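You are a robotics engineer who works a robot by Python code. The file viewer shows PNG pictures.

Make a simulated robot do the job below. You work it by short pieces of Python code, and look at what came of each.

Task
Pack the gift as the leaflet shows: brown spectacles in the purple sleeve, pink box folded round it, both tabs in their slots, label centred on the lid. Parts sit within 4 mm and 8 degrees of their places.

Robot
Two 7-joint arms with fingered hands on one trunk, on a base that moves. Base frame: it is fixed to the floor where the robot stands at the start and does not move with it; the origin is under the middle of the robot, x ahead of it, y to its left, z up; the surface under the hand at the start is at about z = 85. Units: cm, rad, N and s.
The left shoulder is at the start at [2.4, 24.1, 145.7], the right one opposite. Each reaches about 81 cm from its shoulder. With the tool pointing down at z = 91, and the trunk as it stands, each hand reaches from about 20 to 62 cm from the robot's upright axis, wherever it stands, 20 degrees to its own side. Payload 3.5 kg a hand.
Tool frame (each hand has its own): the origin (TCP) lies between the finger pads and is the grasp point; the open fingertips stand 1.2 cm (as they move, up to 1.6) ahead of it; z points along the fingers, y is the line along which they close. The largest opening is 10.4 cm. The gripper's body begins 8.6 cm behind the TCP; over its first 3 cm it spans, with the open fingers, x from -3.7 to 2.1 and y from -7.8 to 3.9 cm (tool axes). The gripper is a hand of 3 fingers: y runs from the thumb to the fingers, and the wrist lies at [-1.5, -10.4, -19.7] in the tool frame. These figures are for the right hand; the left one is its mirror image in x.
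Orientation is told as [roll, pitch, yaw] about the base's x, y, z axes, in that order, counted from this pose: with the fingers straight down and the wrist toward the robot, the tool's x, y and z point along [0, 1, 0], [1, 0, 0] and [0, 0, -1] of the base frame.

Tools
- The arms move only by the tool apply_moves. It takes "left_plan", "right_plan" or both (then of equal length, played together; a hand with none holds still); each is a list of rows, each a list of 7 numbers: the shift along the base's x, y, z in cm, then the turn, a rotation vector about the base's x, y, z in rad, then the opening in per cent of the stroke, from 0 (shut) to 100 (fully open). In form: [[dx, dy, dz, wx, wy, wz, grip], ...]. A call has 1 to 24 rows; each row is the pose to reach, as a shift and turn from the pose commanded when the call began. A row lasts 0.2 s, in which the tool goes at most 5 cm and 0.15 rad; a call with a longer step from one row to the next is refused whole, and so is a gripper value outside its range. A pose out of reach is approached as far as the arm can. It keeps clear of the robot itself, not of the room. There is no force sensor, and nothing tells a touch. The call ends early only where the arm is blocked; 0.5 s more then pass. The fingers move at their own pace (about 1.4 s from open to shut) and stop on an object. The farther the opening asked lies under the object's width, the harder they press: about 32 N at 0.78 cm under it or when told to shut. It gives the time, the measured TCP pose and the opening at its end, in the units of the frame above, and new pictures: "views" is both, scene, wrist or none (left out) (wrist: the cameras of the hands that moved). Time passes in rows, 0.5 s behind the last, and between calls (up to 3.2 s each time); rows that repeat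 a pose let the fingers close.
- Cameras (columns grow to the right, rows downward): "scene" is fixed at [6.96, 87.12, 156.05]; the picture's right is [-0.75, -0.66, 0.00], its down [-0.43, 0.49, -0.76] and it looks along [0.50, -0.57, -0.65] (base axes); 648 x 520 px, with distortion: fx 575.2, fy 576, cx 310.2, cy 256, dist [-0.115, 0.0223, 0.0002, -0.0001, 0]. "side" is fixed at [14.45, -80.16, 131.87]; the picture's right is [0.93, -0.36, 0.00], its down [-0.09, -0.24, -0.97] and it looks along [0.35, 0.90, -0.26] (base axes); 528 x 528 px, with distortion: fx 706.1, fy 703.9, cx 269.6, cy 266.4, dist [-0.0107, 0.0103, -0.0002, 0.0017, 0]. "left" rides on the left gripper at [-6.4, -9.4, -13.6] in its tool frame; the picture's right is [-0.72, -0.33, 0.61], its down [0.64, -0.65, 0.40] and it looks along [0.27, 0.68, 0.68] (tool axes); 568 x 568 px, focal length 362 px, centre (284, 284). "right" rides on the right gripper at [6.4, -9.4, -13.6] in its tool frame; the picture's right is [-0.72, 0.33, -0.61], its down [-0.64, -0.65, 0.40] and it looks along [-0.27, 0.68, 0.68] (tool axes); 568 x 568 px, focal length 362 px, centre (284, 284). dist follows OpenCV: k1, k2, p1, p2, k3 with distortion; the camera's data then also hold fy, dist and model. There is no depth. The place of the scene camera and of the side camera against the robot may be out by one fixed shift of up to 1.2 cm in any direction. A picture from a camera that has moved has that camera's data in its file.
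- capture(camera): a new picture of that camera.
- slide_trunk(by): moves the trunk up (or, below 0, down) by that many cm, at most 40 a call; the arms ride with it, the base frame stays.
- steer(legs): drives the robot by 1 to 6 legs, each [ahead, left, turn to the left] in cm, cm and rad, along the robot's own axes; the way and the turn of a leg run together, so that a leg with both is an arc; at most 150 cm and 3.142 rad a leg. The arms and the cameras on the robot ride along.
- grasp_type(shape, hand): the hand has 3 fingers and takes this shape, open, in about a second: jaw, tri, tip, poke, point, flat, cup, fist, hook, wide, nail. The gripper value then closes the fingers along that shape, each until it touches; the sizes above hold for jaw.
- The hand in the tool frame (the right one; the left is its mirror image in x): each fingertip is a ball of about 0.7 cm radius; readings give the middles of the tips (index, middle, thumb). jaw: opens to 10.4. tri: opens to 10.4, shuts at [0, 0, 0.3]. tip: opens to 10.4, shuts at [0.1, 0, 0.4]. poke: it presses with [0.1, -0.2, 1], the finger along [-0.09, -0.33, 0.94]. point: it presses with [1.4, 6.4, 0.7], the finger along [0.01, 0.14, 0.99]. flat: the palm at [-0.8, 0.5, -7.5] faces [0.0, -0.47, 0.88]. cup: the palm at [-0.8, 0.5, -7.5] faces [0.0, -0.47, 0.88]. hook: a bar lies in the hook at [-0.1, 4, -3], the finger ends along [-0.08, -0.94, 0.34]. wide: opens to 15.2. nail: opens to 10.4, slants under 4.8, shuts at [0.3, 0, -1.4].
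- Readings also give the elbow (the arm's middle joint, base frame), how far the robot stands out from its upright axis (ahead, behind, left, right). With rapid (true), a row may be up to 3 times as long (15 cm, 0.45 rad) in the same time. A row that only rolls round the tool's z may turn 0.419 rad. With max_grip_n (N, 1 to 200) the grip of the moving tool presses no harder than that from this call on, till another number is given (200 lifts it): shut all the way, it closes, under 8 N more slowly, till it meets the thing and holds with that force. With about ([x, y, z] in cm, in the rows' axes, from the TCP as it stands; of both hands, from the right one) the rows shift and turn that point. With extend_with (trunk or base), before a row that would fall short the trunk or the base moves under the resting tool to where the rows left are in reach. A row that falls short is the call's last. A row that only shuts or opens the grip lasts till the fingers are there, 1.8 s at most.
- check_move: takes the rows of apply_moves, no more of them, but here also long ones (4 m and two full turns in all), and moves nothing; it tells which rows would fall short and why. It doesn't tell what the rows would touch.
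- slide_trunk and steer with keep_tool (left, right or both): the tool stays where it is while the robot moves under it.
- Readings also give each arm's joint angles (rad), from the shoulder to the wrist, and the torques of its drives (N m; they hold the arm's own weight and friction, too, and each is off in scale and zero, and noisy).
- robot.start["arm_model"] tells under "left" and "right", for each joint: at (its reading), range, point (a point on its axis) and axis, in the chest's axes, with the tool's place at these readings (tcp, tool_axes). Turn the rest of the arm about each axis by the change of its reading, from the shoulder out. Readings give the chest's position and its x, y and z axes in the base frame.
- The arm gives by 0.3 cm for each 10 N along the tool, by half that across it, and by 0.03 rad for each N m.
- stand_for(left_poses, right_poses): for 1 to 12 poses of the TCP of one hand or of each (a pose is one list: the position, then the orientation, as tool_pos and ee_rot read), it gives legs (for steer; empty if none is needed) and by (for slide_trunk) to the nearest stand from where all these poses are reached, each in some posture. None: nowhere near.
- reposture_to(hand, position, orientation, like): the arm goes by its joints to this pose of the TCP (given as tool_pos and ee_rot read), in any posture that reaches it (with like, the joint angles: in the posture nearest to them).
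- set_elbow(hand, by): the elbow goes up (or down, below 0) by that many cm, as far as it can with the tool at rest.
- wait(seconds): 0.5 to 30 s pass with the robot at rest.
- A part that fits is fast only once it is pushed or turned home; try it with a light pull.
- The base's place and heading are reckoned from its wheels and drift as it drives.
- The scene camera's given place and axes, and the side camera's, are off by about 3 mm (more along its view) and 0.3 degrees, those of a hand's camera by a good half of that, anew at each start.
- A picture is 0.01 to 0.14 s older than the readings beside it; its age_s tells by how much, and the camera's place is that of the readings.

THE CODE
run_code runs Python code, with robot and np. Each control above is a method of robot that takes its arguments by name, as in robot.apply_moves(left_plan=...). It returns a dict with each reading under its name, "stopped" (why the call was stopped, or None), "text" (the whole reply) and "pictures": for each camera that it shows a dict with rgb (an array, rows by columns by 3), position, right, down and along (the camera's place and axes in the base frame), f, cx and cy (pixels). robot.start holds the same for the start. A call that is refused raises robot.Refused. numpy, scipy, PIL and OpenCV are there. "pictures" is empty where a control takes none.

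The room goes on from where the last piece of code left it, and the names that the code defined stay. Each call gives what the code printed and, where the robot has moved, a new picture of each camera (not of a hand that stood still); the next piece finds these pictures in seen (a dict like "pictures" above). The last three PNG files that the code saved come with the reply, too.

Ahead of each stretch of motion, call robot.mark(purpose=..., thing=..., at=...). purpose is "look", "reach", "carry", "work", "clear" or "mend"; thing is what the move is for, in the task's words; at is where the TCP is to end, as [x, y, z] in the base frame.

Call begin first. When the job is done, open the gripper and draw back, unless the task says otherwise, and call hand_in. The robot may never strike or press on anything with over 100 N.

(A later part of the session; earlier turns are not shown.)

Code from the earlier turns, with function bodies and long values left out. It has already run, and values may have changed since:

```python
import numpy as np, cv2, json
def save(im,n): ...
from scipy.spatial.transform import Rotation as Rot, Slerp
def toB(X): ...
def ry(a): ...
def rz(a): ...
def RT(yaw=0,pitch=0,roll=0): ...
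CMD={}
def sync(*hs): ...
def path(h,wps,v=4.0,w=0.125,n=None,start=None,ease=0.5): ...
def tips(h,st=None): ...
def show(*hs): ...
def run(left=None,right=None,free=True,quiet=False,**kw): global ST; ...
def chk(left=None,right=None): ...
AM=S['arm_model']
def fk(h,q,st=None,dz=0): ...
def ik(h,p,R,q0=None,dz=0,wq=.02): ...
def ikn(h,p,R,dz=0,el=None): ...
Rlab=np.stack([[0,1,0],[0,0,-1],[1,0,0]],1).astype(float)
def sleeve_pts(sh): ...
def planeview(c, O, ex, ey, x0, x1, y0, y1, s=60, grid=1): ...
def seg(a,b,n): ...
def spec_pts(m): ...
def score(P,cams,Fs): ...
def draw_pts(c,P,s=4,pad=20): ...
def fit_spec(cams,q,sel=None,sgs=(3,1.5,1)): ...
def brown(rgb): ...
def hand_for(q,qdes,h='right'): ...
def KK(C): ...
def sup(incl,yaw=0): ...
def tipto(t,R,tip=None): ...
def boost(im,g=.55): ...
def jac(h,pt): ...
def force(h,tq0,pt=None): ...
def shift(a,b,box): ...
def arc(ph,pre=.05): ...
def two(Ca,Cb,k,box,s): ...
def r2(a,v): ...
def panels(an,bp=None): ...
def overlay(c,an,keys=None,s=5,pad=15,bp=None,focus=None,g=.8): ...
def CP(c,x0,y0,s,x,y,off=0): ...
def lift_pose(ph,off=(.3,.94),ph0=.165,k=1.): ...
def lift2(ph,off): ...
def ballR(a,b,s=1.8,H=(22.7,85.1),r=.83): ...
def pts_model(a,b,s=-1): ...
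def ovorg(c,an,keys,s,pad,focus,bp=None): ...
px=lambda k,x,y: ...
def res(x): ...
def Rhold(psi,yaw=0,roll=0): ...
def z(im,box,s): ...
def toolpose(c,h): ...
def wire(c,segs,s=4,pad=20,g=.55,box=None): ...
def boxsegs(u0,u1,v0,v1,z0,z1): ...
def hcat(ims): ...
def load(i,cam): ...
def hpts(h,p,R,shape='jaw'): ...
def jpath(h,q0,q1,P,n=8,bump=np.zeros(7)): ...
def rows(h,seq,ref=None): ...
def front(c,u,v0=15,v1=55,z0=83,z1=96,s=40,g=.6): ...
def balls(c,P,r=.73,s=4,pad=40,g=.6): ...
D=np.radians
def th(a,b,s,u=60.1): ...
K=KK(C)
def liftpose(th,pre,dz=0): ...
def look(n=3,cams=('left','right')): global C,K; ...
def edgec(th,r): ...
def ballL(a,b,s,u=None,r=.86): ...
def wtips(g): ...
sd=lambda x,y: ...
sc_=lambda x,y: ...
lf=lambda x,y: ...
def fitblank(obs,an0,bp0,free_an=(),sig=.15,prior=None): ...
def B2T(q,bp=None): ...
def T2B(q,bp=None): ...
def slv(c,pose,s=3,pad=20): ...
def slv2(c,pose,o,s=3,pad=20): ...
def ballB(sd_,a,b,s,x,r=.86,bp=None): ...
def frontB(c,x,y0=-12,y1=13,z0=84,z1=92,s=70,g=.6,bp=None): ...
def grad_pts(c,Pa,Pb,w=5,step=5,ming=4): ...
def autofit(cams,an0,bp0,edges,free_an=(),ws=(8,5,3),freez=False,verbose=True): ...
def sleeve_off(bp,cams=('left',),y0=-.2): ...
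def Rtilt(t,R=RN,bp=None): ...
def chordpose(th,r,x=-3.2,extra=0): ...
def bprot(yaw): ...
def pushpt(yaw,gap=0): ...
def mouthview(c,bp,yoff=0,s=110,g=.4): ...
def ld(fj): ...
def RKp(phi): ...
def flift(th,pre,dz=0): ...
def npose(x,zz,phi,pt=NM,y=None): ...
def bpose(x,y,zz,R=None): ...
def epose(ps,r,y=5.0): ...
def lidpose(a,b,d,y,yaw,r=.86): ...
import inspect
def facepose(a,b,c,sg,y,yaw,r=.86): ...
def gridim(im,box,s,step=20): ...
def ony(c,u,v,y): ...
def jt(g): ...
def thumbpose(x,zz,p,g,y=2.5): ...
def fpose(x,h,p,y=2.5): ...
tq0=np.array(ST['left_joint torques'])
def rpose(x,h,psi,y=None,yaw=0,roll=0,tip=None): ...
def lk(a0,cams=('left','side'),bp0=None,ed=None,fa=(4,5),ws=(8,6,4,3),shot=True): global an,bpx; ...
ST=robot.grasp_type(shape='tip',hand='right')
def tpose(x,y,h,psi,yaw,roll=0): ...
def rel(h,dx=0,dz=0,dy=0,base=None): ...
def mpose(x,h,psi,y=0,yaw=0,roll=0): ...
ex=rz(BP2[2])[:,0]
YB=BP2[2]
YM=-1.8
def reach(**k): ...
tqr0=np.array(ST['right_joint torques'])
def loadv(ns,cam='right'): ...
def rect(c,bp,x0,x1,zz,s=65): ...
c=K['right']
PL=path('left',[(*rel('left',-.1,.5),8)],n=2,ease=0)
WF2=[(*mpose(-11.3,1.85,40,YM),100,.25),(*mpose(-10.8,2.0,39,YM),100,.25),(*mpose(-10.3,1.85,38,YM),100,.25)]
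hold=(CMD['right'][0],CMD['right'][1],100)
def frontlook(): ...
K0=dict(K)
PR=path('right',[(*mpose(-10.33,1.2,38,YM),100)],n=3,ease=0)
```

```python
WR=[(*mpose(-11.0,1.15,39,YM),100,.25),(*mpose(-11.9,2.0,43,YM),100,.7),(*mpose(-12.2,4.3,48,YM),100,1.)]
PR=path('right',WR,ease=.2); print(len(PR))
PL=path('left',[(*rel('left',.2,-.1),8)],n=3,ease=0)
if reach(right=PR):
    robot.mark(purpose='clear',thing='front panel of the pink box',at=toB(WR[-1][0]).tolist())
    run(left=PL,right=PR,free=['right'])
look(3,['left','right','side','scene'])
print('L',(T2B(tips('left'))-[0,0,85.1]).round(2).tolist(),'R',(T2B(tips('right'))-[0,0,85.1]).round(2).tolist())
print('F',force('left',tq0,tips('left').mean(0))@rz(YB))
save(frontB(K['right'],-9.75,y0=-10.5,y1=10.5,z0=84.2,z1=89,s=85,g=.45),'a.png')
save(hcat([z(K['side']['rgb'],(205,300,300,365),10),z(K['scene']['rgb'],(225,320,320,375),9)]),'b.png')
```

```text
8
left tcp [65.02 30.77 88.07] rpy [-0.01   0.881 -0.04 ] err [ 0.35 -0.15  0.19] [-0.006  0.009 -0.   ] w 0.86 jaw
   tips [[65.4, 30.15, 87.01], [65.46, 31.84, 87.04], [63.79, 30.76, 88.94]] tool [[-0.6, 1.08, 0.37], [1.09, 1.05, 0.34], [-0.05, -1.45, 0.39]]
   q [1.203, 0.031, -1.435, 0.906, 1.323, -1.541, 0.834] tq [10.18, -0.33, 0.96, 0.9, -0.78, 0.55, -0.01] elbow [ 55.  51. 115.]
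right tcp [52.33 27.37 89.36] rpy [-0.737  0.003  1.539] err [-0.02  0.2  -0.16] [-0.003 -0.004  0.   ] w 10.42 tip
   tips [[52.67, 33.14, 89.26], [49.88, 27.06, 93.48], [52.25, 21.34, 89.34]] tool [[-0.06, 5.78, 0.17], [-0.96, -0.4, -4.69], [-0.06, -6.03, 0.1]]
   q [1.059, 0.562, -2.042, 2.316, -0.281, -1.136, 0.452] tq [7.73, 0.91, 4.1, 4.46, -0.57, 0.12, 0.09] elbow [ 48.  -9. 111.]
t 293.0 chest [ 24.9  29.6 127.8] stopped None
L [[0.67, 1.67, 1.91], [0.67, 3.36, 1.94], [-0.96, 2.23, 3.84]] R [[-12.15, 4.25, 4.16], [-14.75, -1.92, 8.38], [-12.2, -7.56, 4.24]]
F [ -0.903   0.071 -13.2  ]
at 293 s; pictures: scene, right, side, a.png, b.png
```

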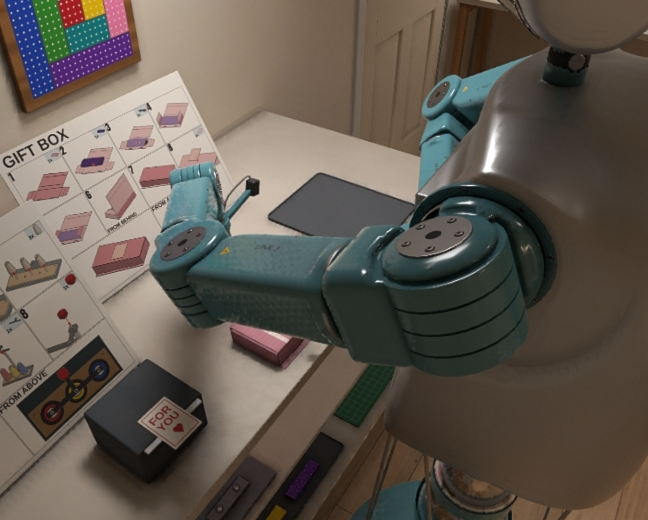

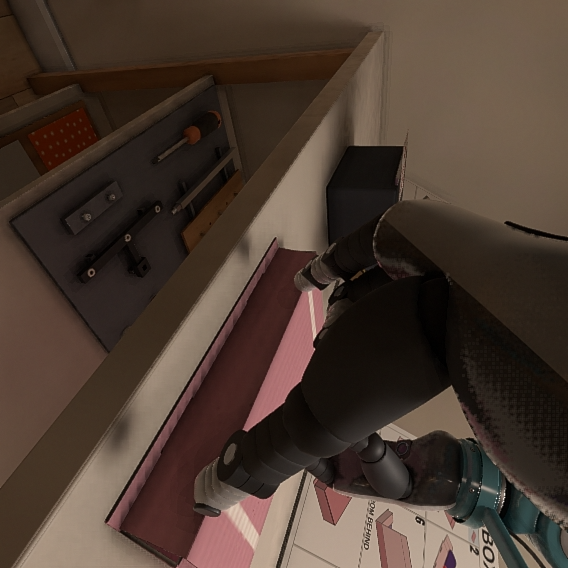

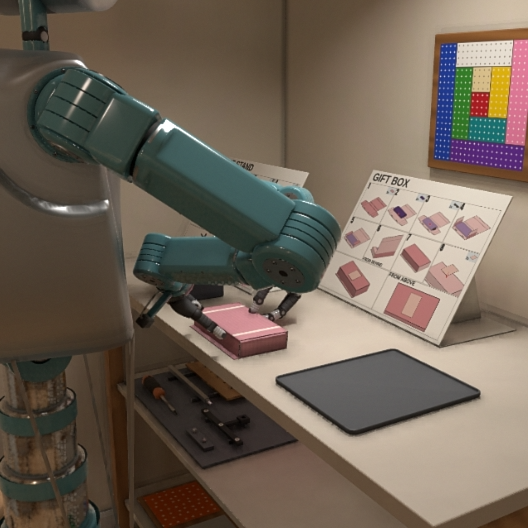

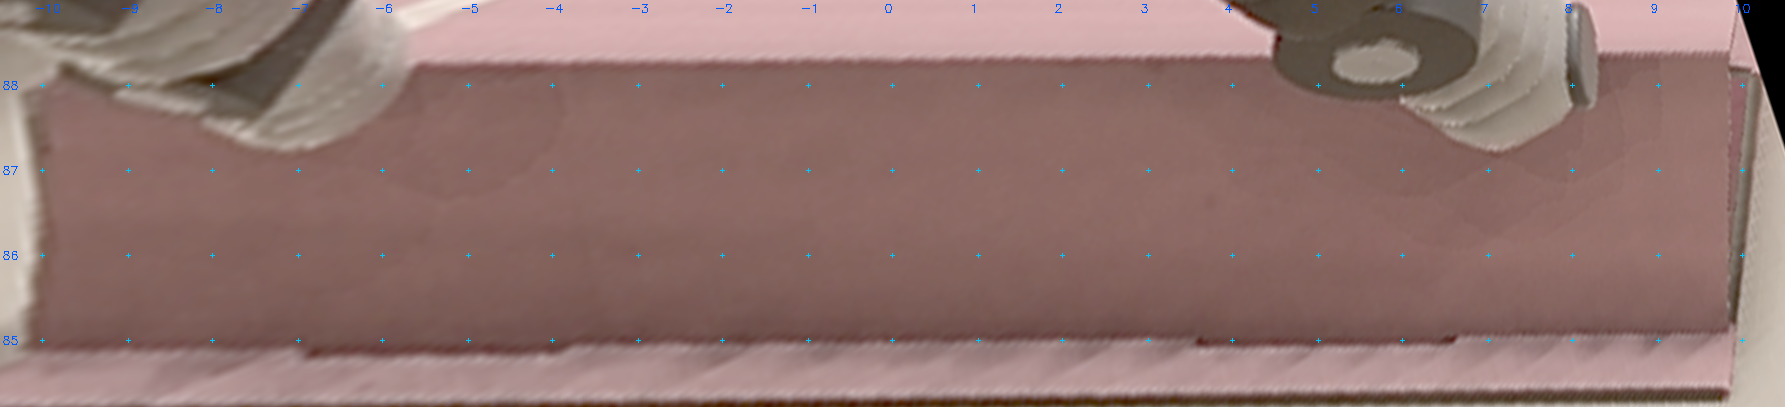

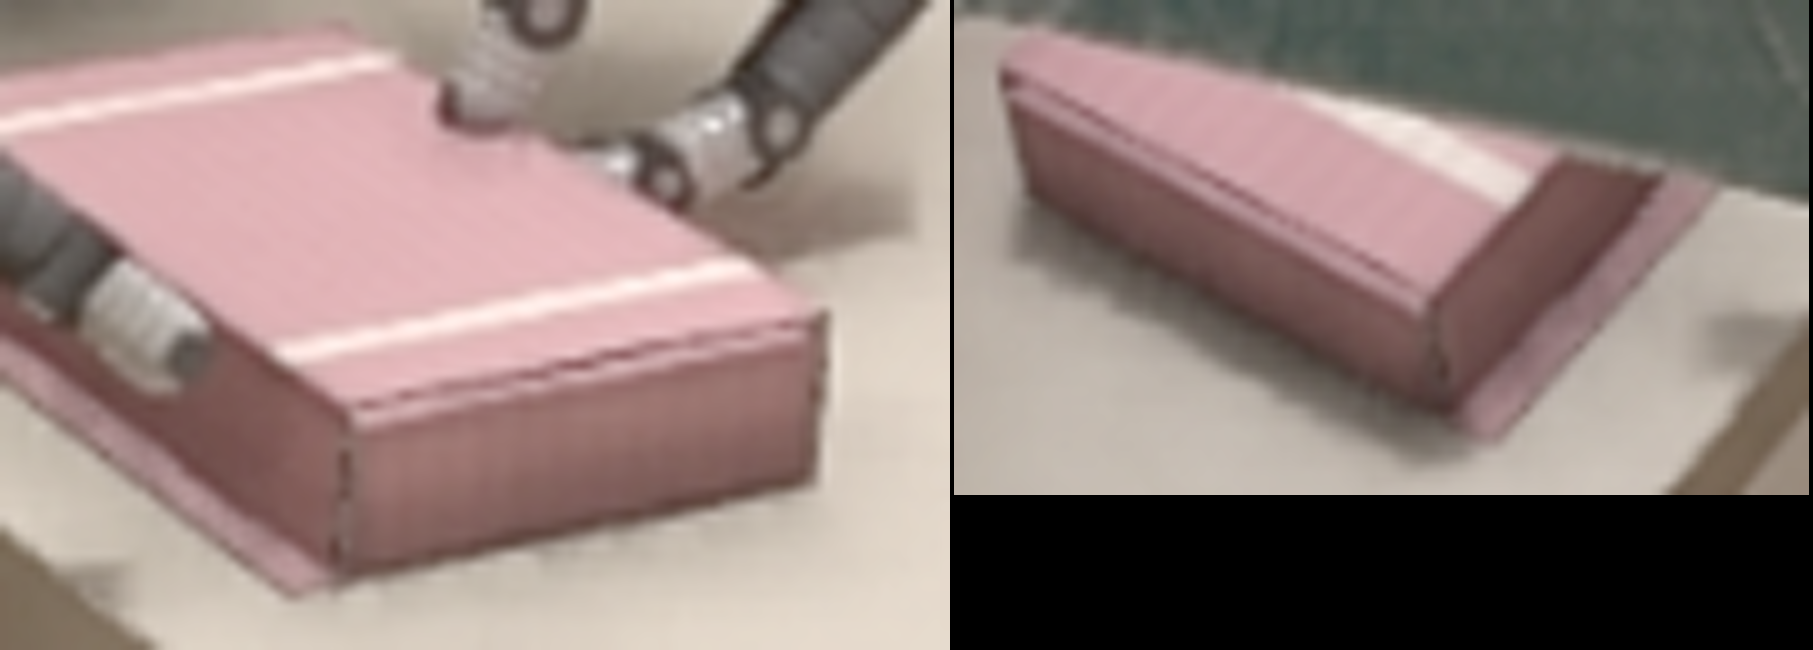

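```python
p,R=CMD['left']
W=[(*rel('left',.1,.7),8,.25),(p+ex*.9+[0,0,2.6],RT(YB,D(46)),8,.8)]
PL=path('left',W,ease=.2); print(len(PL))
if reach(left=PL):
    robot.mark(purpose='clear',thing='pink box',at=toB(W[-1][0]).tolist())
    run(left=PL)
look(4,['left','right','side','scene'])
an,bpx=autofit(['left','side','right'],D([85,95,87,93,88,92,87]),[64.55,28.5,-.032,85.12],[('base',0),('base',3),('back',0),('back',1),('back',3),('lid',0),('lid',1),('lid',2),('front',0),('front',2)],(4,5,6),ws=(5,4,3))
save(hcat([overlay(K['left'],an,['back','lid','wallR','wallL'],s=2,bp=bpx,pad=30)]),'c.png')
save(frontB(K['right'],-9.75,y0=-10.5,y1=10.5,z0=84.2,z1=89,s=85,g=.45,bp=bpx),'a.png')
save(hcat([z(K['side']['rgb'],(205,300,300,365),10),z(K['scene']['rgb'],(225,320,320,375),9)]),'b.png')
```

```text
6
left tcp [65.82 30.89 90.2 ] rpy [-0.003  0.805 -0.037] err [ 0.25 -0.   -0.28] [-0.002  0.002 -0.003] w 0.75 jaw
   tips [[66.28, 30.27, 89.17], [66.34, 31.96, 89.21], [64.79, 31.04, 90.89]] tool [[-0.6, 1.08, 0.37], [1.09, 1.05, 0.34], [0.11, -1.21, 0.26]]
   q [1.253, 0.093, -1.461, 1.056, 1.321, -1.531, 0.925] tq [15.61, -1.27, 3.6, 1.27, 0.24, 0.0, -0.08] elbow [ 55.  53. 116.]
t 294.9 chest [ 24.9  29.6 127.8] stopped None
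bp [64.293 28.53  -0.021 85.119] an [85.  95.  87.  93.  85.6 93.8 91.7] n 469 med 0.88
at 295 s; pictures: scene, left, side, c.png, a.png, b.png
```

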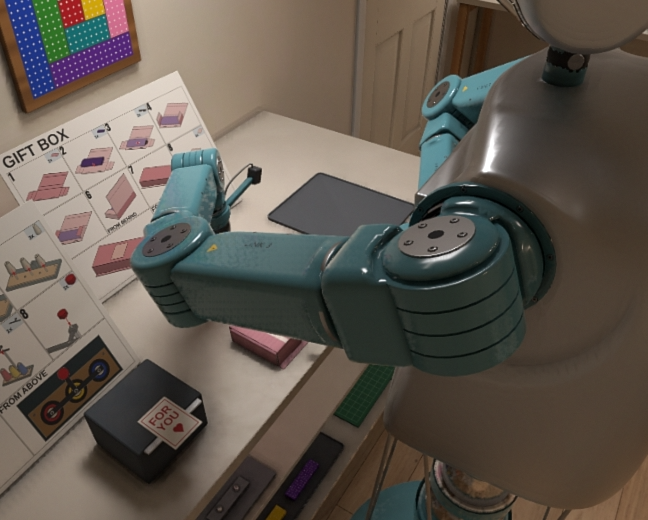

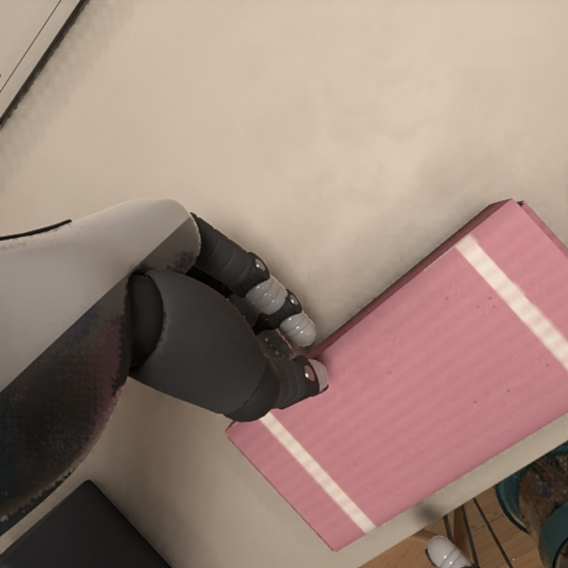

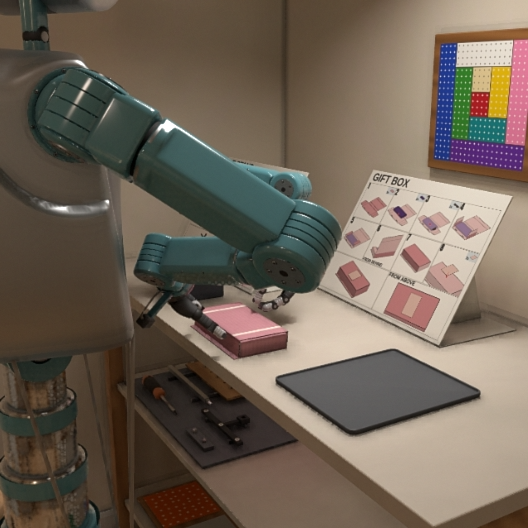

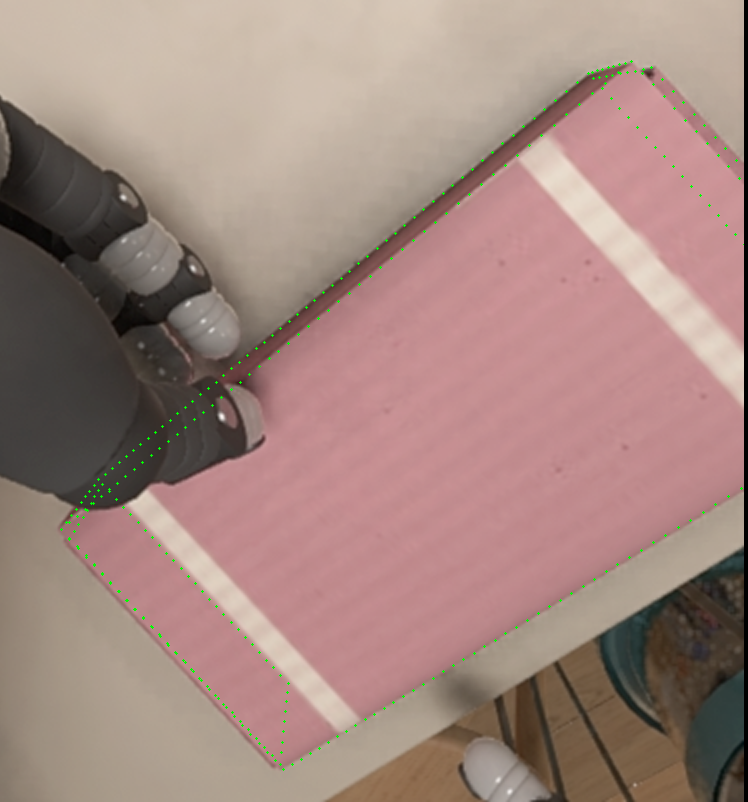

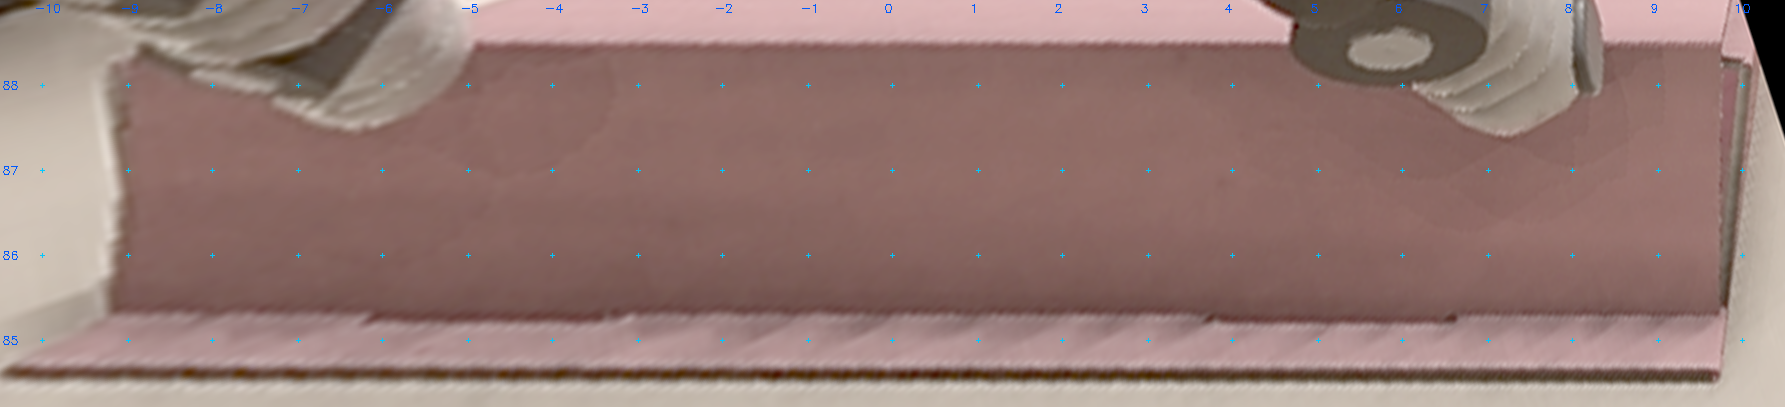

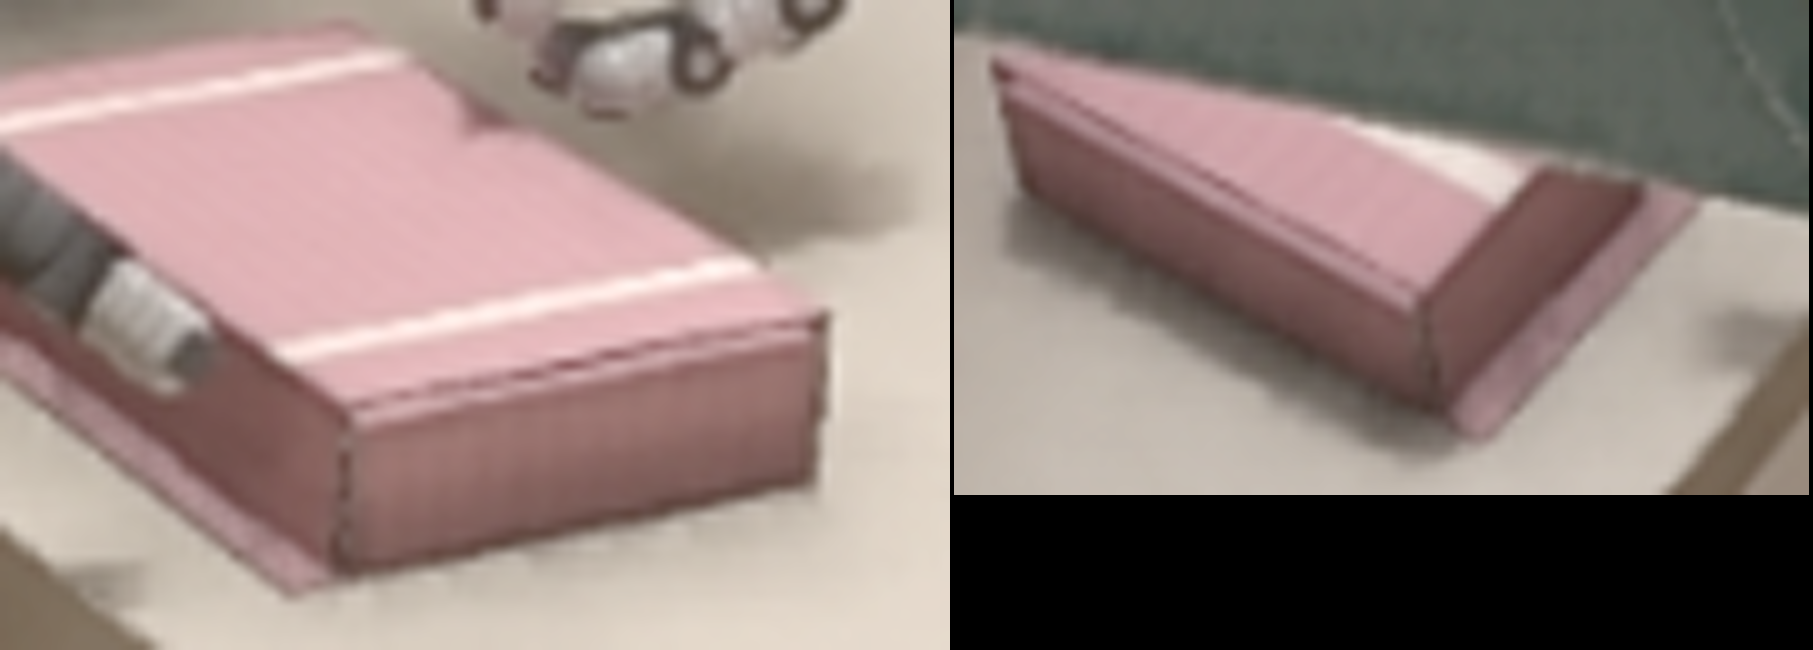

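```python
BP2=[64.45,28.5,-0.028,85.12]; ex=rz(BP2[2])[:,0]; ey=rz(BP2[2])[:,1]; YB=BP2[2]
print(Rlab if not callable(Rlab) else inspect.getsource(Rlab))
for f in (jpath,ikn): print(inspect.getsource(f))
RL0=np.c_[[0,-1,0],[0,0,-1],[1,0,0]].astype(float)
def RL(yawh,th=0,yaw0=0): return rz(yaw0)@ry(D(th))@rz(D(yawh))@RL0
for yh in(0,-15,-30):
    for nm,p,R in(('pre',[51.5,58.5,92.45],RL(yh)),('pick',[55.1,58.5,92.45],RL(yh)),('mid',[55,45,97],RL(yh,15)),('place',[56.9,28.6,91],RL(yh,26))):
        q,e=ik('left',np.array(p),R,q0=[.6,.9,-1.3,2.2,.3,-.6,1.2]); pts=fk('left',q)[2]; print(yh,nm,q.round(2),round(e,2),'elbow',pts[3].round(0),'wrist',pts[5].round(0))
save(z(K['scene']['rgb'],(75,345,225,495),6),'a.png')
```

```text
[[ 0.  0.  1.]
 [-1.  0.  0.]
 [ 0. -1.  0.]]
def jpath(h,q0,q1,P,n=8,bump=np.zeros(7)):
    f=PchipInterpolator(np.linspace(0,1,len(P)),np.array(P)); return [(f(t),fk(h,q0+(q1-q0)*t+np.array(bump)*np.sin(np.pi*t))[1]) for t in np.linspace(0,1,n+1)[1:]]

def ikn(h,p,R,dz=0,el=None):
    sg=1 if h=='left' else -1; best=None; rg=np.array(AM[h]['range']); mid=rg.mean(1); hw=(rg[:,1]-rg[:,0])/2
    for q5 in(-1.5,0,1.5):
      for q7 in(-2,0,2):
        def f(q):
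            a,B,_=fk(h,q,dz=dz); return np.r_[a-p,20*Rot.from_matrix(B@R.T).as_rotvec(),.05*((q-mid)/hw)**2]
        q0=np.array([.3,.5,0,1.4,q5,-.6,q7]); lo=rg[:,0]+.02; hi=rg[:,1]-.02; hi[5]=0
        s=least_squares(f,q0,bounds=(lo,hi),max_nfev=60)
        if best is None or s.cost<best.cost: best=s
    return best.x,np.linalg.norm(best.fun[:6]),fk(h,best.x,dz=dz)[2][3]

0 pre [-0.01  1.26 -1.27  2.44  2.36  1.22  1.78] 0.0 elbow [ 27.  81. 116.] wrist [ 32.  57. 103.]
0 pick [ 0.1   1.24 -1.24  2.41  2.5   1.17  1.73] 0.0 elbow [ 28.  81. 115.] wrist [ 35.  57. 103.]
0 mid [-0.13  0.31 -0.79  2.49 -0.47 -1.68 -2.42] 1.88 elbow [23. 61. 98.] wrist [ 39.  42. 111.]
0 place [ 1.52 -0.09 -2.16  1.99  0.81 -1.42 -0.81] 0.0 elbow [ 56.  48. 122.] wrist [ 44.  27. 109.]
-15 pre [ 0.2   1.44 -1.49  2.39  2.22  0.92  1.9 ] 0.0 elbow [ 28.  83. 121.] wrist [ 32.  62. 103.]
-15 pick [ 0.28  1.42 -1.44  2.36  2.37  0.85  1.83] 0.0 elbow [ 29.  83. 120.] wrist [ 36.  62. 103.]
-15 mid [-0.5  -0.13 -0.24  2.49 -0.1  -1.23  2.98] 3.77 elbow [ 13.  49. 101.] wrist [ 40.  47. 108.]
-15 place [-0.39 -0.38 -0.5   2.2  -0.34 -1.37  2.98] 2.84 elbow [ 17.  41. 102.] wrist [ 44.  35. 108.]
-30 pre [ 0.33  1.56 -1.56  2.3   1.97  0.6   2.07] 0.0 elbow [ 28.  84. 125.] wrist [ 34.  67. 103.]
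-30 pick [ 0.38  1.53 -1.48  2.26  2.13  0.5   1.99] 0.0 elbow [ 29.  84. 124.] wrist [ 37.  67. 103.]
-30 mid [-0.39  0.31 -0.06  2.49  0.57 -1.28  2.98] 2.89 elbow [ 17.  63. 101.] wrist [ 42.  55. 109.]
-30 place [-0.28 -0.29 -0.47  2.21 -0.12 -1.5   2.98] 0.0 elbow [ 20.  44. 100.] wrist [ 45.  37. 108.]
at 295 s; pictures: a.png
```

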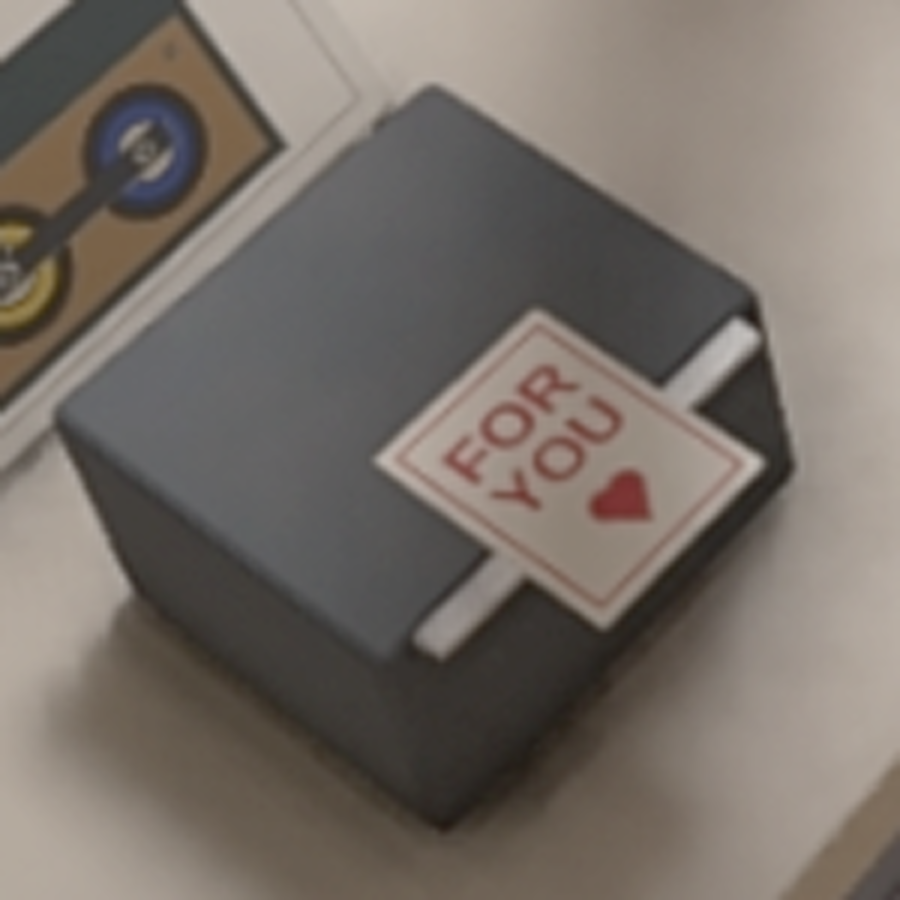

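```python
rg=np.array(AM['left']['range'])
def track(wps,sh,q0):
    q=np.array(q0); p,R,_=fk('left',q); worst=0; out=[]
    for P_,R_ in wps:
        P_=np.array(P_,float)-sh; sl=Slerp([0,1],Rot.from_matrix(np.array([R,R_])))
        for t in np.linspace(0,1,7)[1:]:
            q,e=ik('left',p+(P_-p)*t,sl(t).as_matrix(),q0=q); worst=max(worst,e)
        p,R=P_,R_; out.append(q.round(2))
    return out,worst
q0=ST['left_joint angles']
for du,dv in((-10,0),(-14,0),(-18,0),(-14,6),(-18,6)):
    sh=np.array([du,dv,0.])
    for yh in(0,):
        wps=[(np.array([64,36,99])+sh,RT(0,D(-10))),([52,52,96],RL(yh,20)),([51.5,58.5,92.45],RL(yh)),([55.1,58.5,92.45],RL(yh)),([55,45,97],RL(yh,15)),([56.9,28.6,91],RL(yh,26))]
        o,w=track(wps,sh,q0); print(du,dv,yh,round(w,2)); 
        for q in (o[0],o[2],o[3],o[5]): print('    ',q,(fk('left',q)[2][3]+sh).round(0))
```

```text
-10 0 0 7.83
     [ 1.29  0.5  -1.65  2.25  0.36 -1.72  1.7 ] [ 43.  65. 118.]
     [-0.45 -0.07  0.17  2.3   0.21 -0.86  2.92] [  4.  52. 100.]
     [-0.32 -0.07  0.17  2.22  0.18 -0.91  2.93] [ 8. 52. 99.]
     [-0.05 -0.38 -0.34  1.97 -0.29 -1.39  2.98] [ 16.  42. 100.]
-14 0 0 7.93
     [ 1.29  0.5  -1.65  2.25  0.36 -1.72  1.7 ] [ 39.  65. 118.]
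     [-0.3  -0.09  0.18  2.21  0.19 -0.92  2.9 ] [ 5. 51. 99.]
     [-0.17 -0.08  0.18  2.12  0.16 -0.95  2.91] [ 8. 52. 98.]
     [ 0.1  -0.38 -0.27  1.83 -0.25 -1.39  2.98] [ 16.  42. 100.]
-18 0 0 7.97
     [ 1.29  0.5  -1.65  2.25  0.36 -1.72  1.7 ] [ 35.  65. 118.]
     [-0.15 -0.1   0.19  2.11  0.16 -0.96  2.89] [ 5. 51. 98.]
     [-0.03 -0.09  0.19  2.    0.14 -0.97  2.89] [ 9. 51. 97.]
     [ 0.24 -0.38 -0.21  1.68 -0.2  -1.37  2.98] [ 16.  42. 101.]
-14 6 0 10.41
     [ 1.29  0.5  -1.65  2.25  0.36 -1.72  1.7 ] [ 39.  71. 118.]
     [-0.32 -0.19  0.02  2.22 -0.04 -0.89  2.98] [ 4. 54. 99.]
     [-0.19 -0.19  0.04  2.12 -0.05 -0.92  2.98] [ 8. 54. 98.]
     [ 0.11 -0.38 -0.34  1.74 -0.19 -1.3   2.98] [ 17.  47. 100.]
-18 6 0 10.43
     [ 1.29  0.5  -1.65  2.25  0.36 -1.72  1.7 ] [ 35.  71. 118.]
     [-0.18 -0.21  0.05  2.11 -0.05 -0.92  2.97] [ 4. 53. 98.]
     [-0.05 -0.2   0.06  2.   -0.06 -0.94  2.97] [ 8. 54. 98.]
     [ 0.26 -0.38 -0.28  1.59 -0.14 -1.28  2.98] [ 17.  48. 101.]
at 295 s; pictures: none, as the robot has not moved
```

```python
AXH=np.array([1,0,-1])/2**.5
def Rb(b): return Rot.from_rotvec(AXH*D(b)).as_matrix()@RT(0)
for sgn in(1,-1):
  for du,dv in((0,0),(-8,0),(-12,0),(-12,5)):
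    sh=np.array([du,dv,0.])
    wps=[(np.array([64,33,97])+sh,RT(0,D(15))),([57,46,99],Rb(60*sgn)),([53,55,97],Rb(120*sgn)),([51.5,58.5,92.45],RL(0)),([55.1,58.5,92.45],RL(0)),([55,45,97],RL(0,15)),([56.9,28.6,91],RL(0,26))]
    o,w=track(wps,sh,q0); print(sgn,du,dv,round(w,2))
    if w<1:
        for q in (o[0],o[2],o[3],o[4],o[6]): print('    ',q,(fk('left',q)[2][3]+sh).round(0))
```

```text
1 0 0 3.2
1 -8 0 0.0
     [ 1.33  0.39 -1.51  1.91  0.89 -1.58  1.5 ] [ 47.  62. 119.]
     [ 1.72  0.62 -2.5   2.46  0.17 -1.6   0.18] [ 45.  70. 127.]
     [ 1.39  1.01 -2.55  2.34 -0.46 -1.38 -0.96] [ 35.  78. 121.]
     [ 1.45  0.98 -2.51  2.27 -0.37 -1.28 -0.96] [ 37.  78. 122.]
     [ 1.39  0.07 -1.96  1.79  0.75 -1.4  -1.19] [ 48.  53. 119.]
1 -12 0 0.0
     [ 1.33  0.39 -1.51  1.91  0.89 -1.58  1.5 ] [ 43.  62. 119.]
     [ 1.72  0.67 -2.42  2.35  0.22 -1.47  0.07] [ 40.  71. 127.]
     [ 1.49  0.95 -2.55  2.26 -0.36 -1.29 -0.93] [ 33.  77. 122.]
     [ 1.53  0.92 -2.51  2.17 -0.28 -1.19 -0.93] [ 34.  76. 123.]
     [ 1.49  0.04 -2.04  1.67  0.86 -1.24 -1.23] [ 45.  52. 122.]
1 -12 5 0.0
     [ 1.33  0.39 -1.51  1.91  0.89 -1.58  1.5 ] [ 43.  67. 119.]
     [ 1.73  0.44 -2.39  2.3   0.36 -1.54  0.19] [ 43.  70. 128.]
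     [ 1.48  0.72 -2.55  2.27 -0.22 -1.46 -0.85] [ 38.  77. 121.]
     [ 1.53  0.7  -2.52  2.18 -0.16 -1.34 -0.85] [ 39.  77. 122.]
     [ 1.46 -0.11 -2.01  1.49  0.9  -1.25 -1.27] [ 44.  53. 121.]
-1 0 0 7.31
-1 -8 0 7.76
-1 -12 0 7.89
-1 -12 5 9.95
at 295 s; pictures: none, as the robot has not moved
```

```python
p,R=CMD['left']
W=[(p+[-.5,2.5,6.0],RT(0,D(22)),25,2.)]
PL=path('left',W,ease=.4); print(len(PL))
robot.mark(purpose='reach',thing='label',at=toB(np.array([55.1,58.5,92.45])).tolist())
if reach(left=PL):
    run(left=PL,quiet=True)
    ST=robot.steer(legs=[[-12,0,0]]); sync(); show(); print(ST['robot x, y, heading'], ST['stopped'])
```

```text
4
left tcp [55.68 33.32 96.26] rpy [-0.004  0.381 -0.   ] err [0. 0. 0.] [0. 0. 0.] w 2.49 jaw
   tips [[57.42, 32.72, 95.2], [57.41, 34.45, 95.16], [53.64, 33.33, 96.75]] tool [[-0.6, 2.0, 0.34], [1.13, 2.01, 0.38], [0.01, -2.08, 0.31]]
   q [1.328, 0.368, -1.487, 1.758, 1.014, -1.536, 1.381] tq [13.83, -0.02, 4.54, 1.33, -0.4, 0.23, 0.02] elbow [ 45.  62. 119.]
right tcp [42.98 27.36 89.31] rpy [-0.74   0.003  1.543] err [0. 0. 0.] [0. 0. 0.] w 10.42 tip
   tips [[43.3, 33.14, 89.21], [40.52, 27.04, 93.42], [42.93, 21.33, 89.29]] tool [[-0.06, 5.78, 0.17], [-0.96, -0.4, -4.69], [-0.06, -6.03, 0.1]]
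   q [1.059, 0.564, -2.044, 2.316, -0.281, -1.134, 0.452] tq [7.54, 0.35, 4.29, 3.85, -0.51, 0.09, 0.1] elbow [ 39.  -8. 112.]
t 302.4 chest [ 15.6  29.7 127.6] stopped stopped in leg 1: the robot was blocked; the commanded pose is now the measured one
[8.23, 31.04, 0.15] stopped in leg 1: the robot was blocked; the commanded pose is now the measured one
at 302 s; pictures: scene, right, left, side
```

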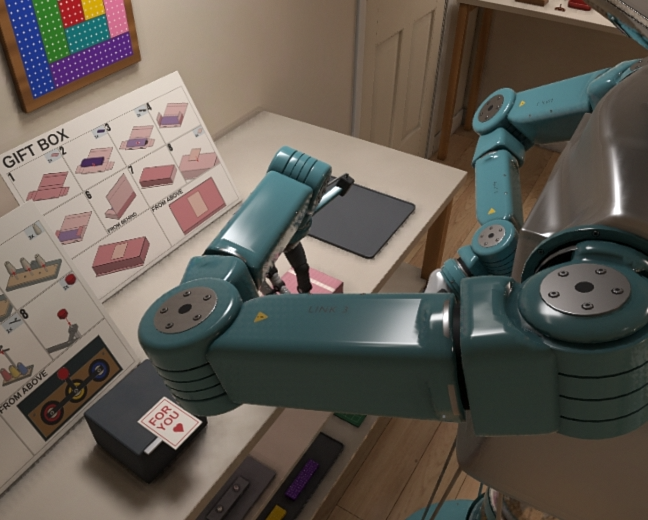

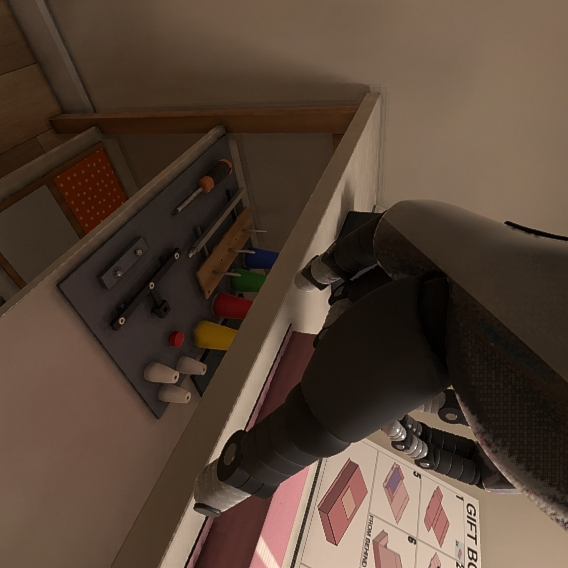

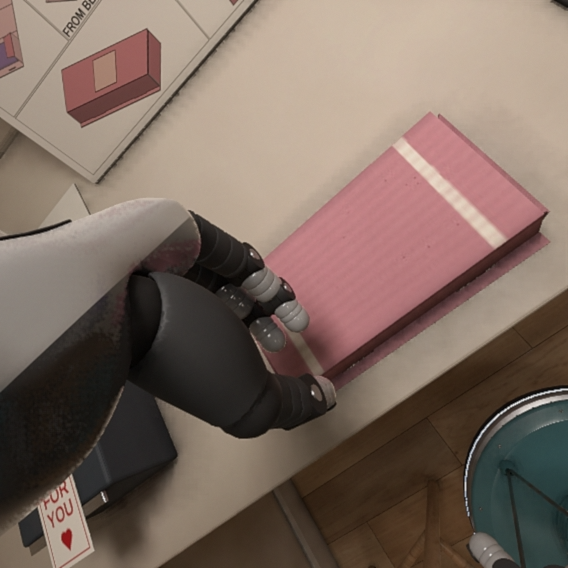

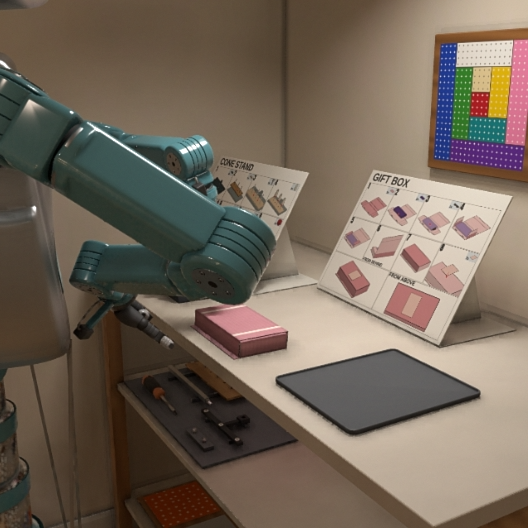

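```python
print(ST['text'][:400]); print([ (k,ST[k]) for k in ST if 'stands' in k or 'robot' in k])
look(4,['left','right','side','scene'])
EDC=[('base',0),('base',3),('lid',0),('lid',1),('lid',2),('lid',3),('front',0),('front',1),('front',2)]
for cams in(['left'],['side'],['right']):
    an,bpx=autofit(cams,D([85,95,87,93,87.5,92.5,87]),BP2,EDC,(),ws=(10,6,4,3)); print(cams,B2T([-4.69,0,88.3],bpx).round(2))
an,bpx=autofit(['left'],D([85,95,87,93,87.5,92.5,87]),BP2,EDC,(),ws=(10,6,4,3),verbose=False)
save(overlay(K['left'],an,['lid','front','base','wallR'],s=3,bp=bpx,pad=20),'a.png')
save(gridim(K['left']['rgb'],(0,440,200,568),6),'b.png')
```

```text
t: 302.4
left_tool_pos: [50.08, 41.27, 96.26]
left_ee_rot: [-0.004, 0.381, 0.15]
left_gripper_width: 2.49
left_shape: jaw
left_fingertips: [[-0.6, 2.0, 0.34], [1.13, 2.01, 0.38], [0.01, -2.08, 0.31]]
left_joint angles: [1.328, 0.368, -1.487, 1.758, 1.014, -1.536, 1.381]
left_joint torques: [13.83, -0.02, 4.54, 1.33, -0.4, 0.23, 0.02]
left_elbow: [35.71, 67.93, 118.67]
right_tool_pos: [38.41, 33.48
[('robot x, y, heading', [8.23, 31.04, 0.15]), ('stands out', [50.1, 24.0, 37.9, 45.0])]
bp [64.787 28.261 -0.027 85.12 ] an [85.  95.  87.  93.  87.5 92.5 87. ] n 254 med 0.85
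['left'] [60.1  28.39 88.3 ]
bp [64.154 28.039 -0.019 85.12 ] an [85.  95.  87.  93.  87.5 92.5 87. ] n 114 med 0.76
['side'] [59.46 28.13 88.3 ]
bp [63.854 28.556  0.169 85.12 ] an [85.  95.  87.  93.  87.5 92.5 87. ] n 129 med 1.39
['right'] [59.23 27.77 88.3 ]
at 302 s; pictures: a.png, b.png
```

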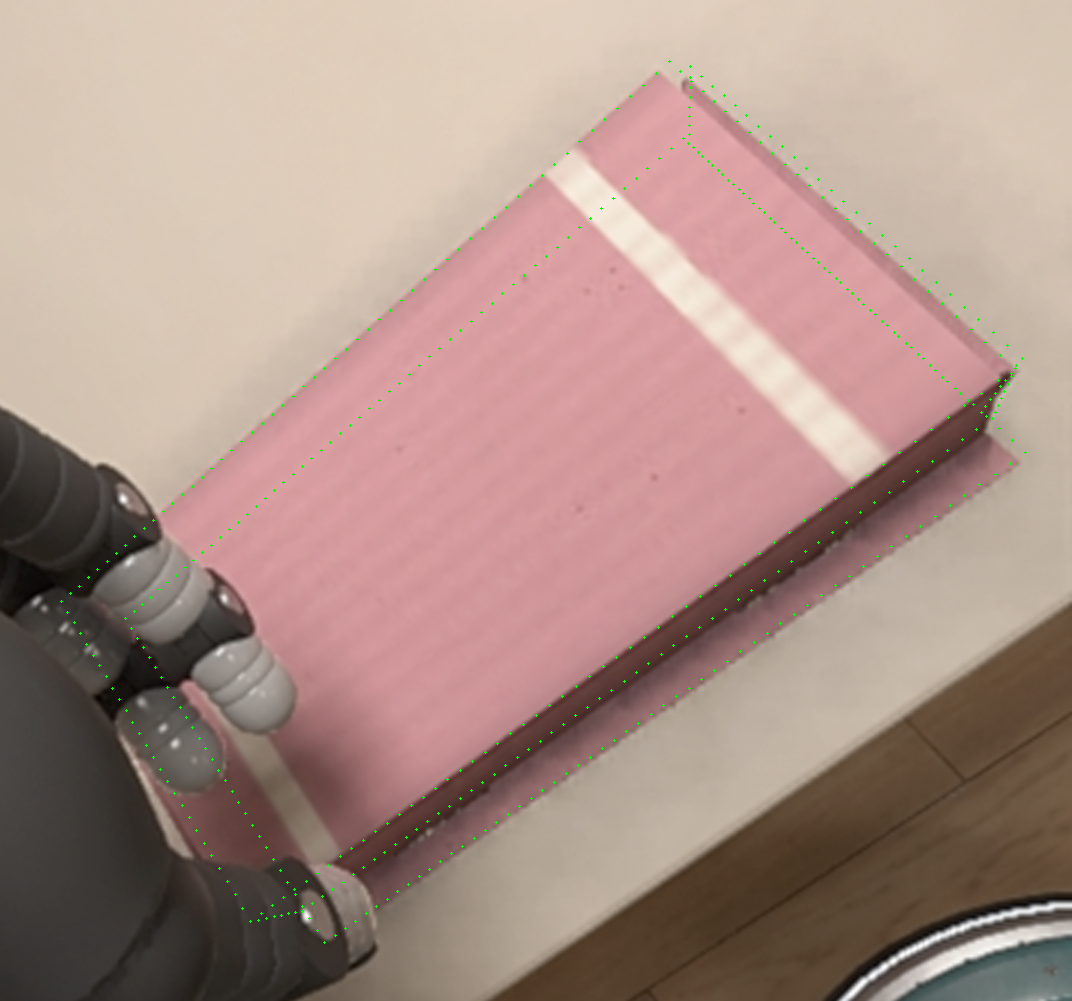

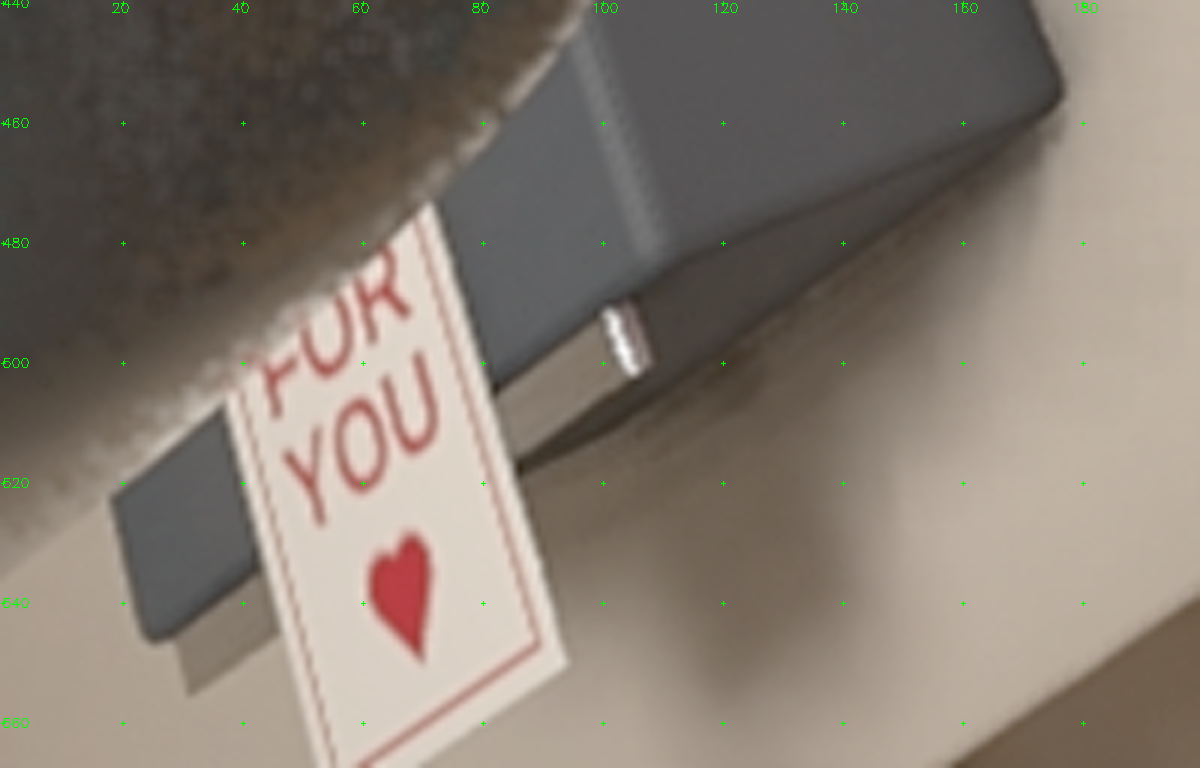

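```python
RLp=RL(0,0,-0.038)
W=[([55,45,98.5],Rb(60),30,4.),([51.8,54.5,96.5],Rb(125),32,4.),([51.6,58.6,92.6],RLp,32,3.)]
PL=path('left',W,w=.14,ease=.3); print(len(PL)); chk(left=PL)
for p_,R_,g in PL[::3]: print(p_.round(1),(p_+np.array([[0,2.4,.4],[0,5,-3.5],[0,-2.5,.3],[1.5,-10.4,-19.7],[-6.4,-9.4,-13.6]])@R_.T).round(0).tolist())
```

```text
26
every row is in reach
left fingertips at the last pose, as now bent (base frame): [[42.7, 66.4, 90.5], [42.9, 64.7, 90.5], [42.7, 65.8, 94.6]]
[55.7 34.5 96.6] [[58.0, 34.0, 95.0], [62.0, 34.0, 98.0], [53.0, 35.0, 97.0], [53.0, 35.0, 119.0], [51.0, 28.0, 112.0]]
[55.6 38.3 97.7] [[58.0, 38.0, 97.0], [61.0, 36.0, 100.0], [53.0, 39.0, 98.0], [50.0, 36.0, 119.0], [47.0, 30.0, 111.0]]
[55.3 42.2 98.3] [[57.0, 41.0, 97.0], [59.0, 38.0, 100.0], [53.0, 43.0, 99.0], [46.0, 38.0, 118.0], [43.0, 35.0, 109.0]]
[54.8 45.9 98.5] [[57.0, 45.0, 97.0], [57.0, 40.0, 99.0], [53.0, 48.0, 99.0], [43.0, 41.0, 116.0], [40.0, 41.0, 107.0]]
[53.6 49.7 98. ] [[55.0, 48.0, 97.0], [54.0, 44.0, 97.0], [52.0, 52.0, 99.0], [40.0, 43.0, 114.0], [38.0, 47.0, 105.0]]
[52.1 53.1 97.1] [[53.0, 52.0, 95.0], [51.0, 47.0, 95.0], [52.0, 55.0, 99.0], [36.0, 46.0, 111.0], [36.0, 53.0, 104.0]]
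[51.7 55.4 96. ] [[52.0, 54.0, 94.0], [49.0, 51.0, 92.0], [52.0, 57.0, 98.0], [34.0, 50.0, 109.0], [36.0, 58.0, 103.0]]
[51.6 57.2 94.7] [[52.0, 57.0, 92.0], [48.0, 55.0, 90.0], [52.0, 58.0, 97.0], [33.0, 53.0, 106.0], [36.0, 62.0, 102.0]]
[51.6 58.3 93.1] [[52.0, 58.0, 91.0], [48.0, 58.0, 88.0], [52.0, 59.0, 96.0], [32.0, 57.0, 104.0], [38.0, 65.0, 102.0]]
at 302 s; pictures: scene, side
```

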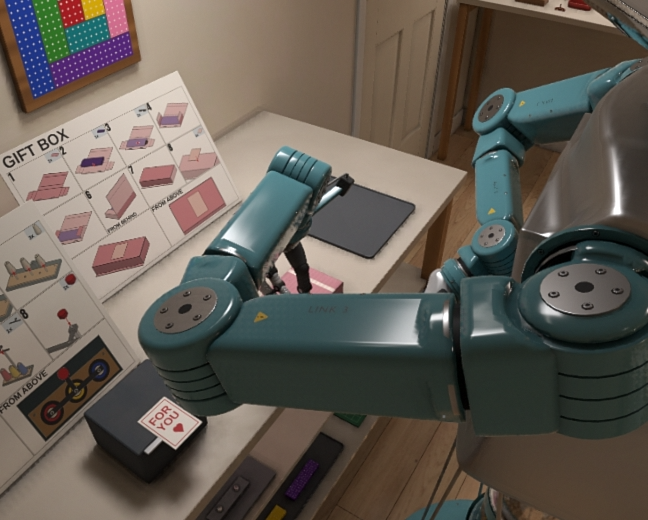

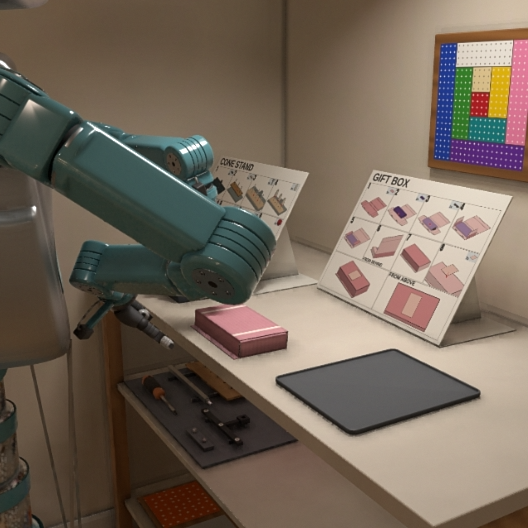

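```python
robot.mark(purpose='reach',thing='label',at=toB(np.array([55.3,58.6,92.5])).tolist())
run(left=PL)
look(4,['left','right','side','scene'])
save(cv2.resize(boost(K['left']['rgb'],.8),None,fx=1.8,fy=1.8,interpolation=cv2.INTER_CUBIC),'a.png')
```

```text
left tcp [51.76 58.66 92.35] rpy [-2.973  1.567  0.131] err [ 0.16  0.06 -0.25] [ 0.    -0.004  0.   ] w 3.25 jaw
   tips [[52.17, 59.27, 89.91], [52.12, 57.51, 89.95], [51.97, 58.67, 94.79]] tool [[-0.62, 2.44, 0.38], [1.14, 2.4, 0.4], [-0.02, -2.44, 0.22]]
   q [1.304, 1.11, -2.379, 2.307, -0.469, -1.232, -1.077] tq [7.07, 2.39, 2.0, 2.55, -0.89, -0.41, -0.03] elbow [ 32.  80. 120.]
t 308.5 chest [ 15.7  29.6 127.6] stopped None
at 308 s; pictures: scene, left, side, a.png
```

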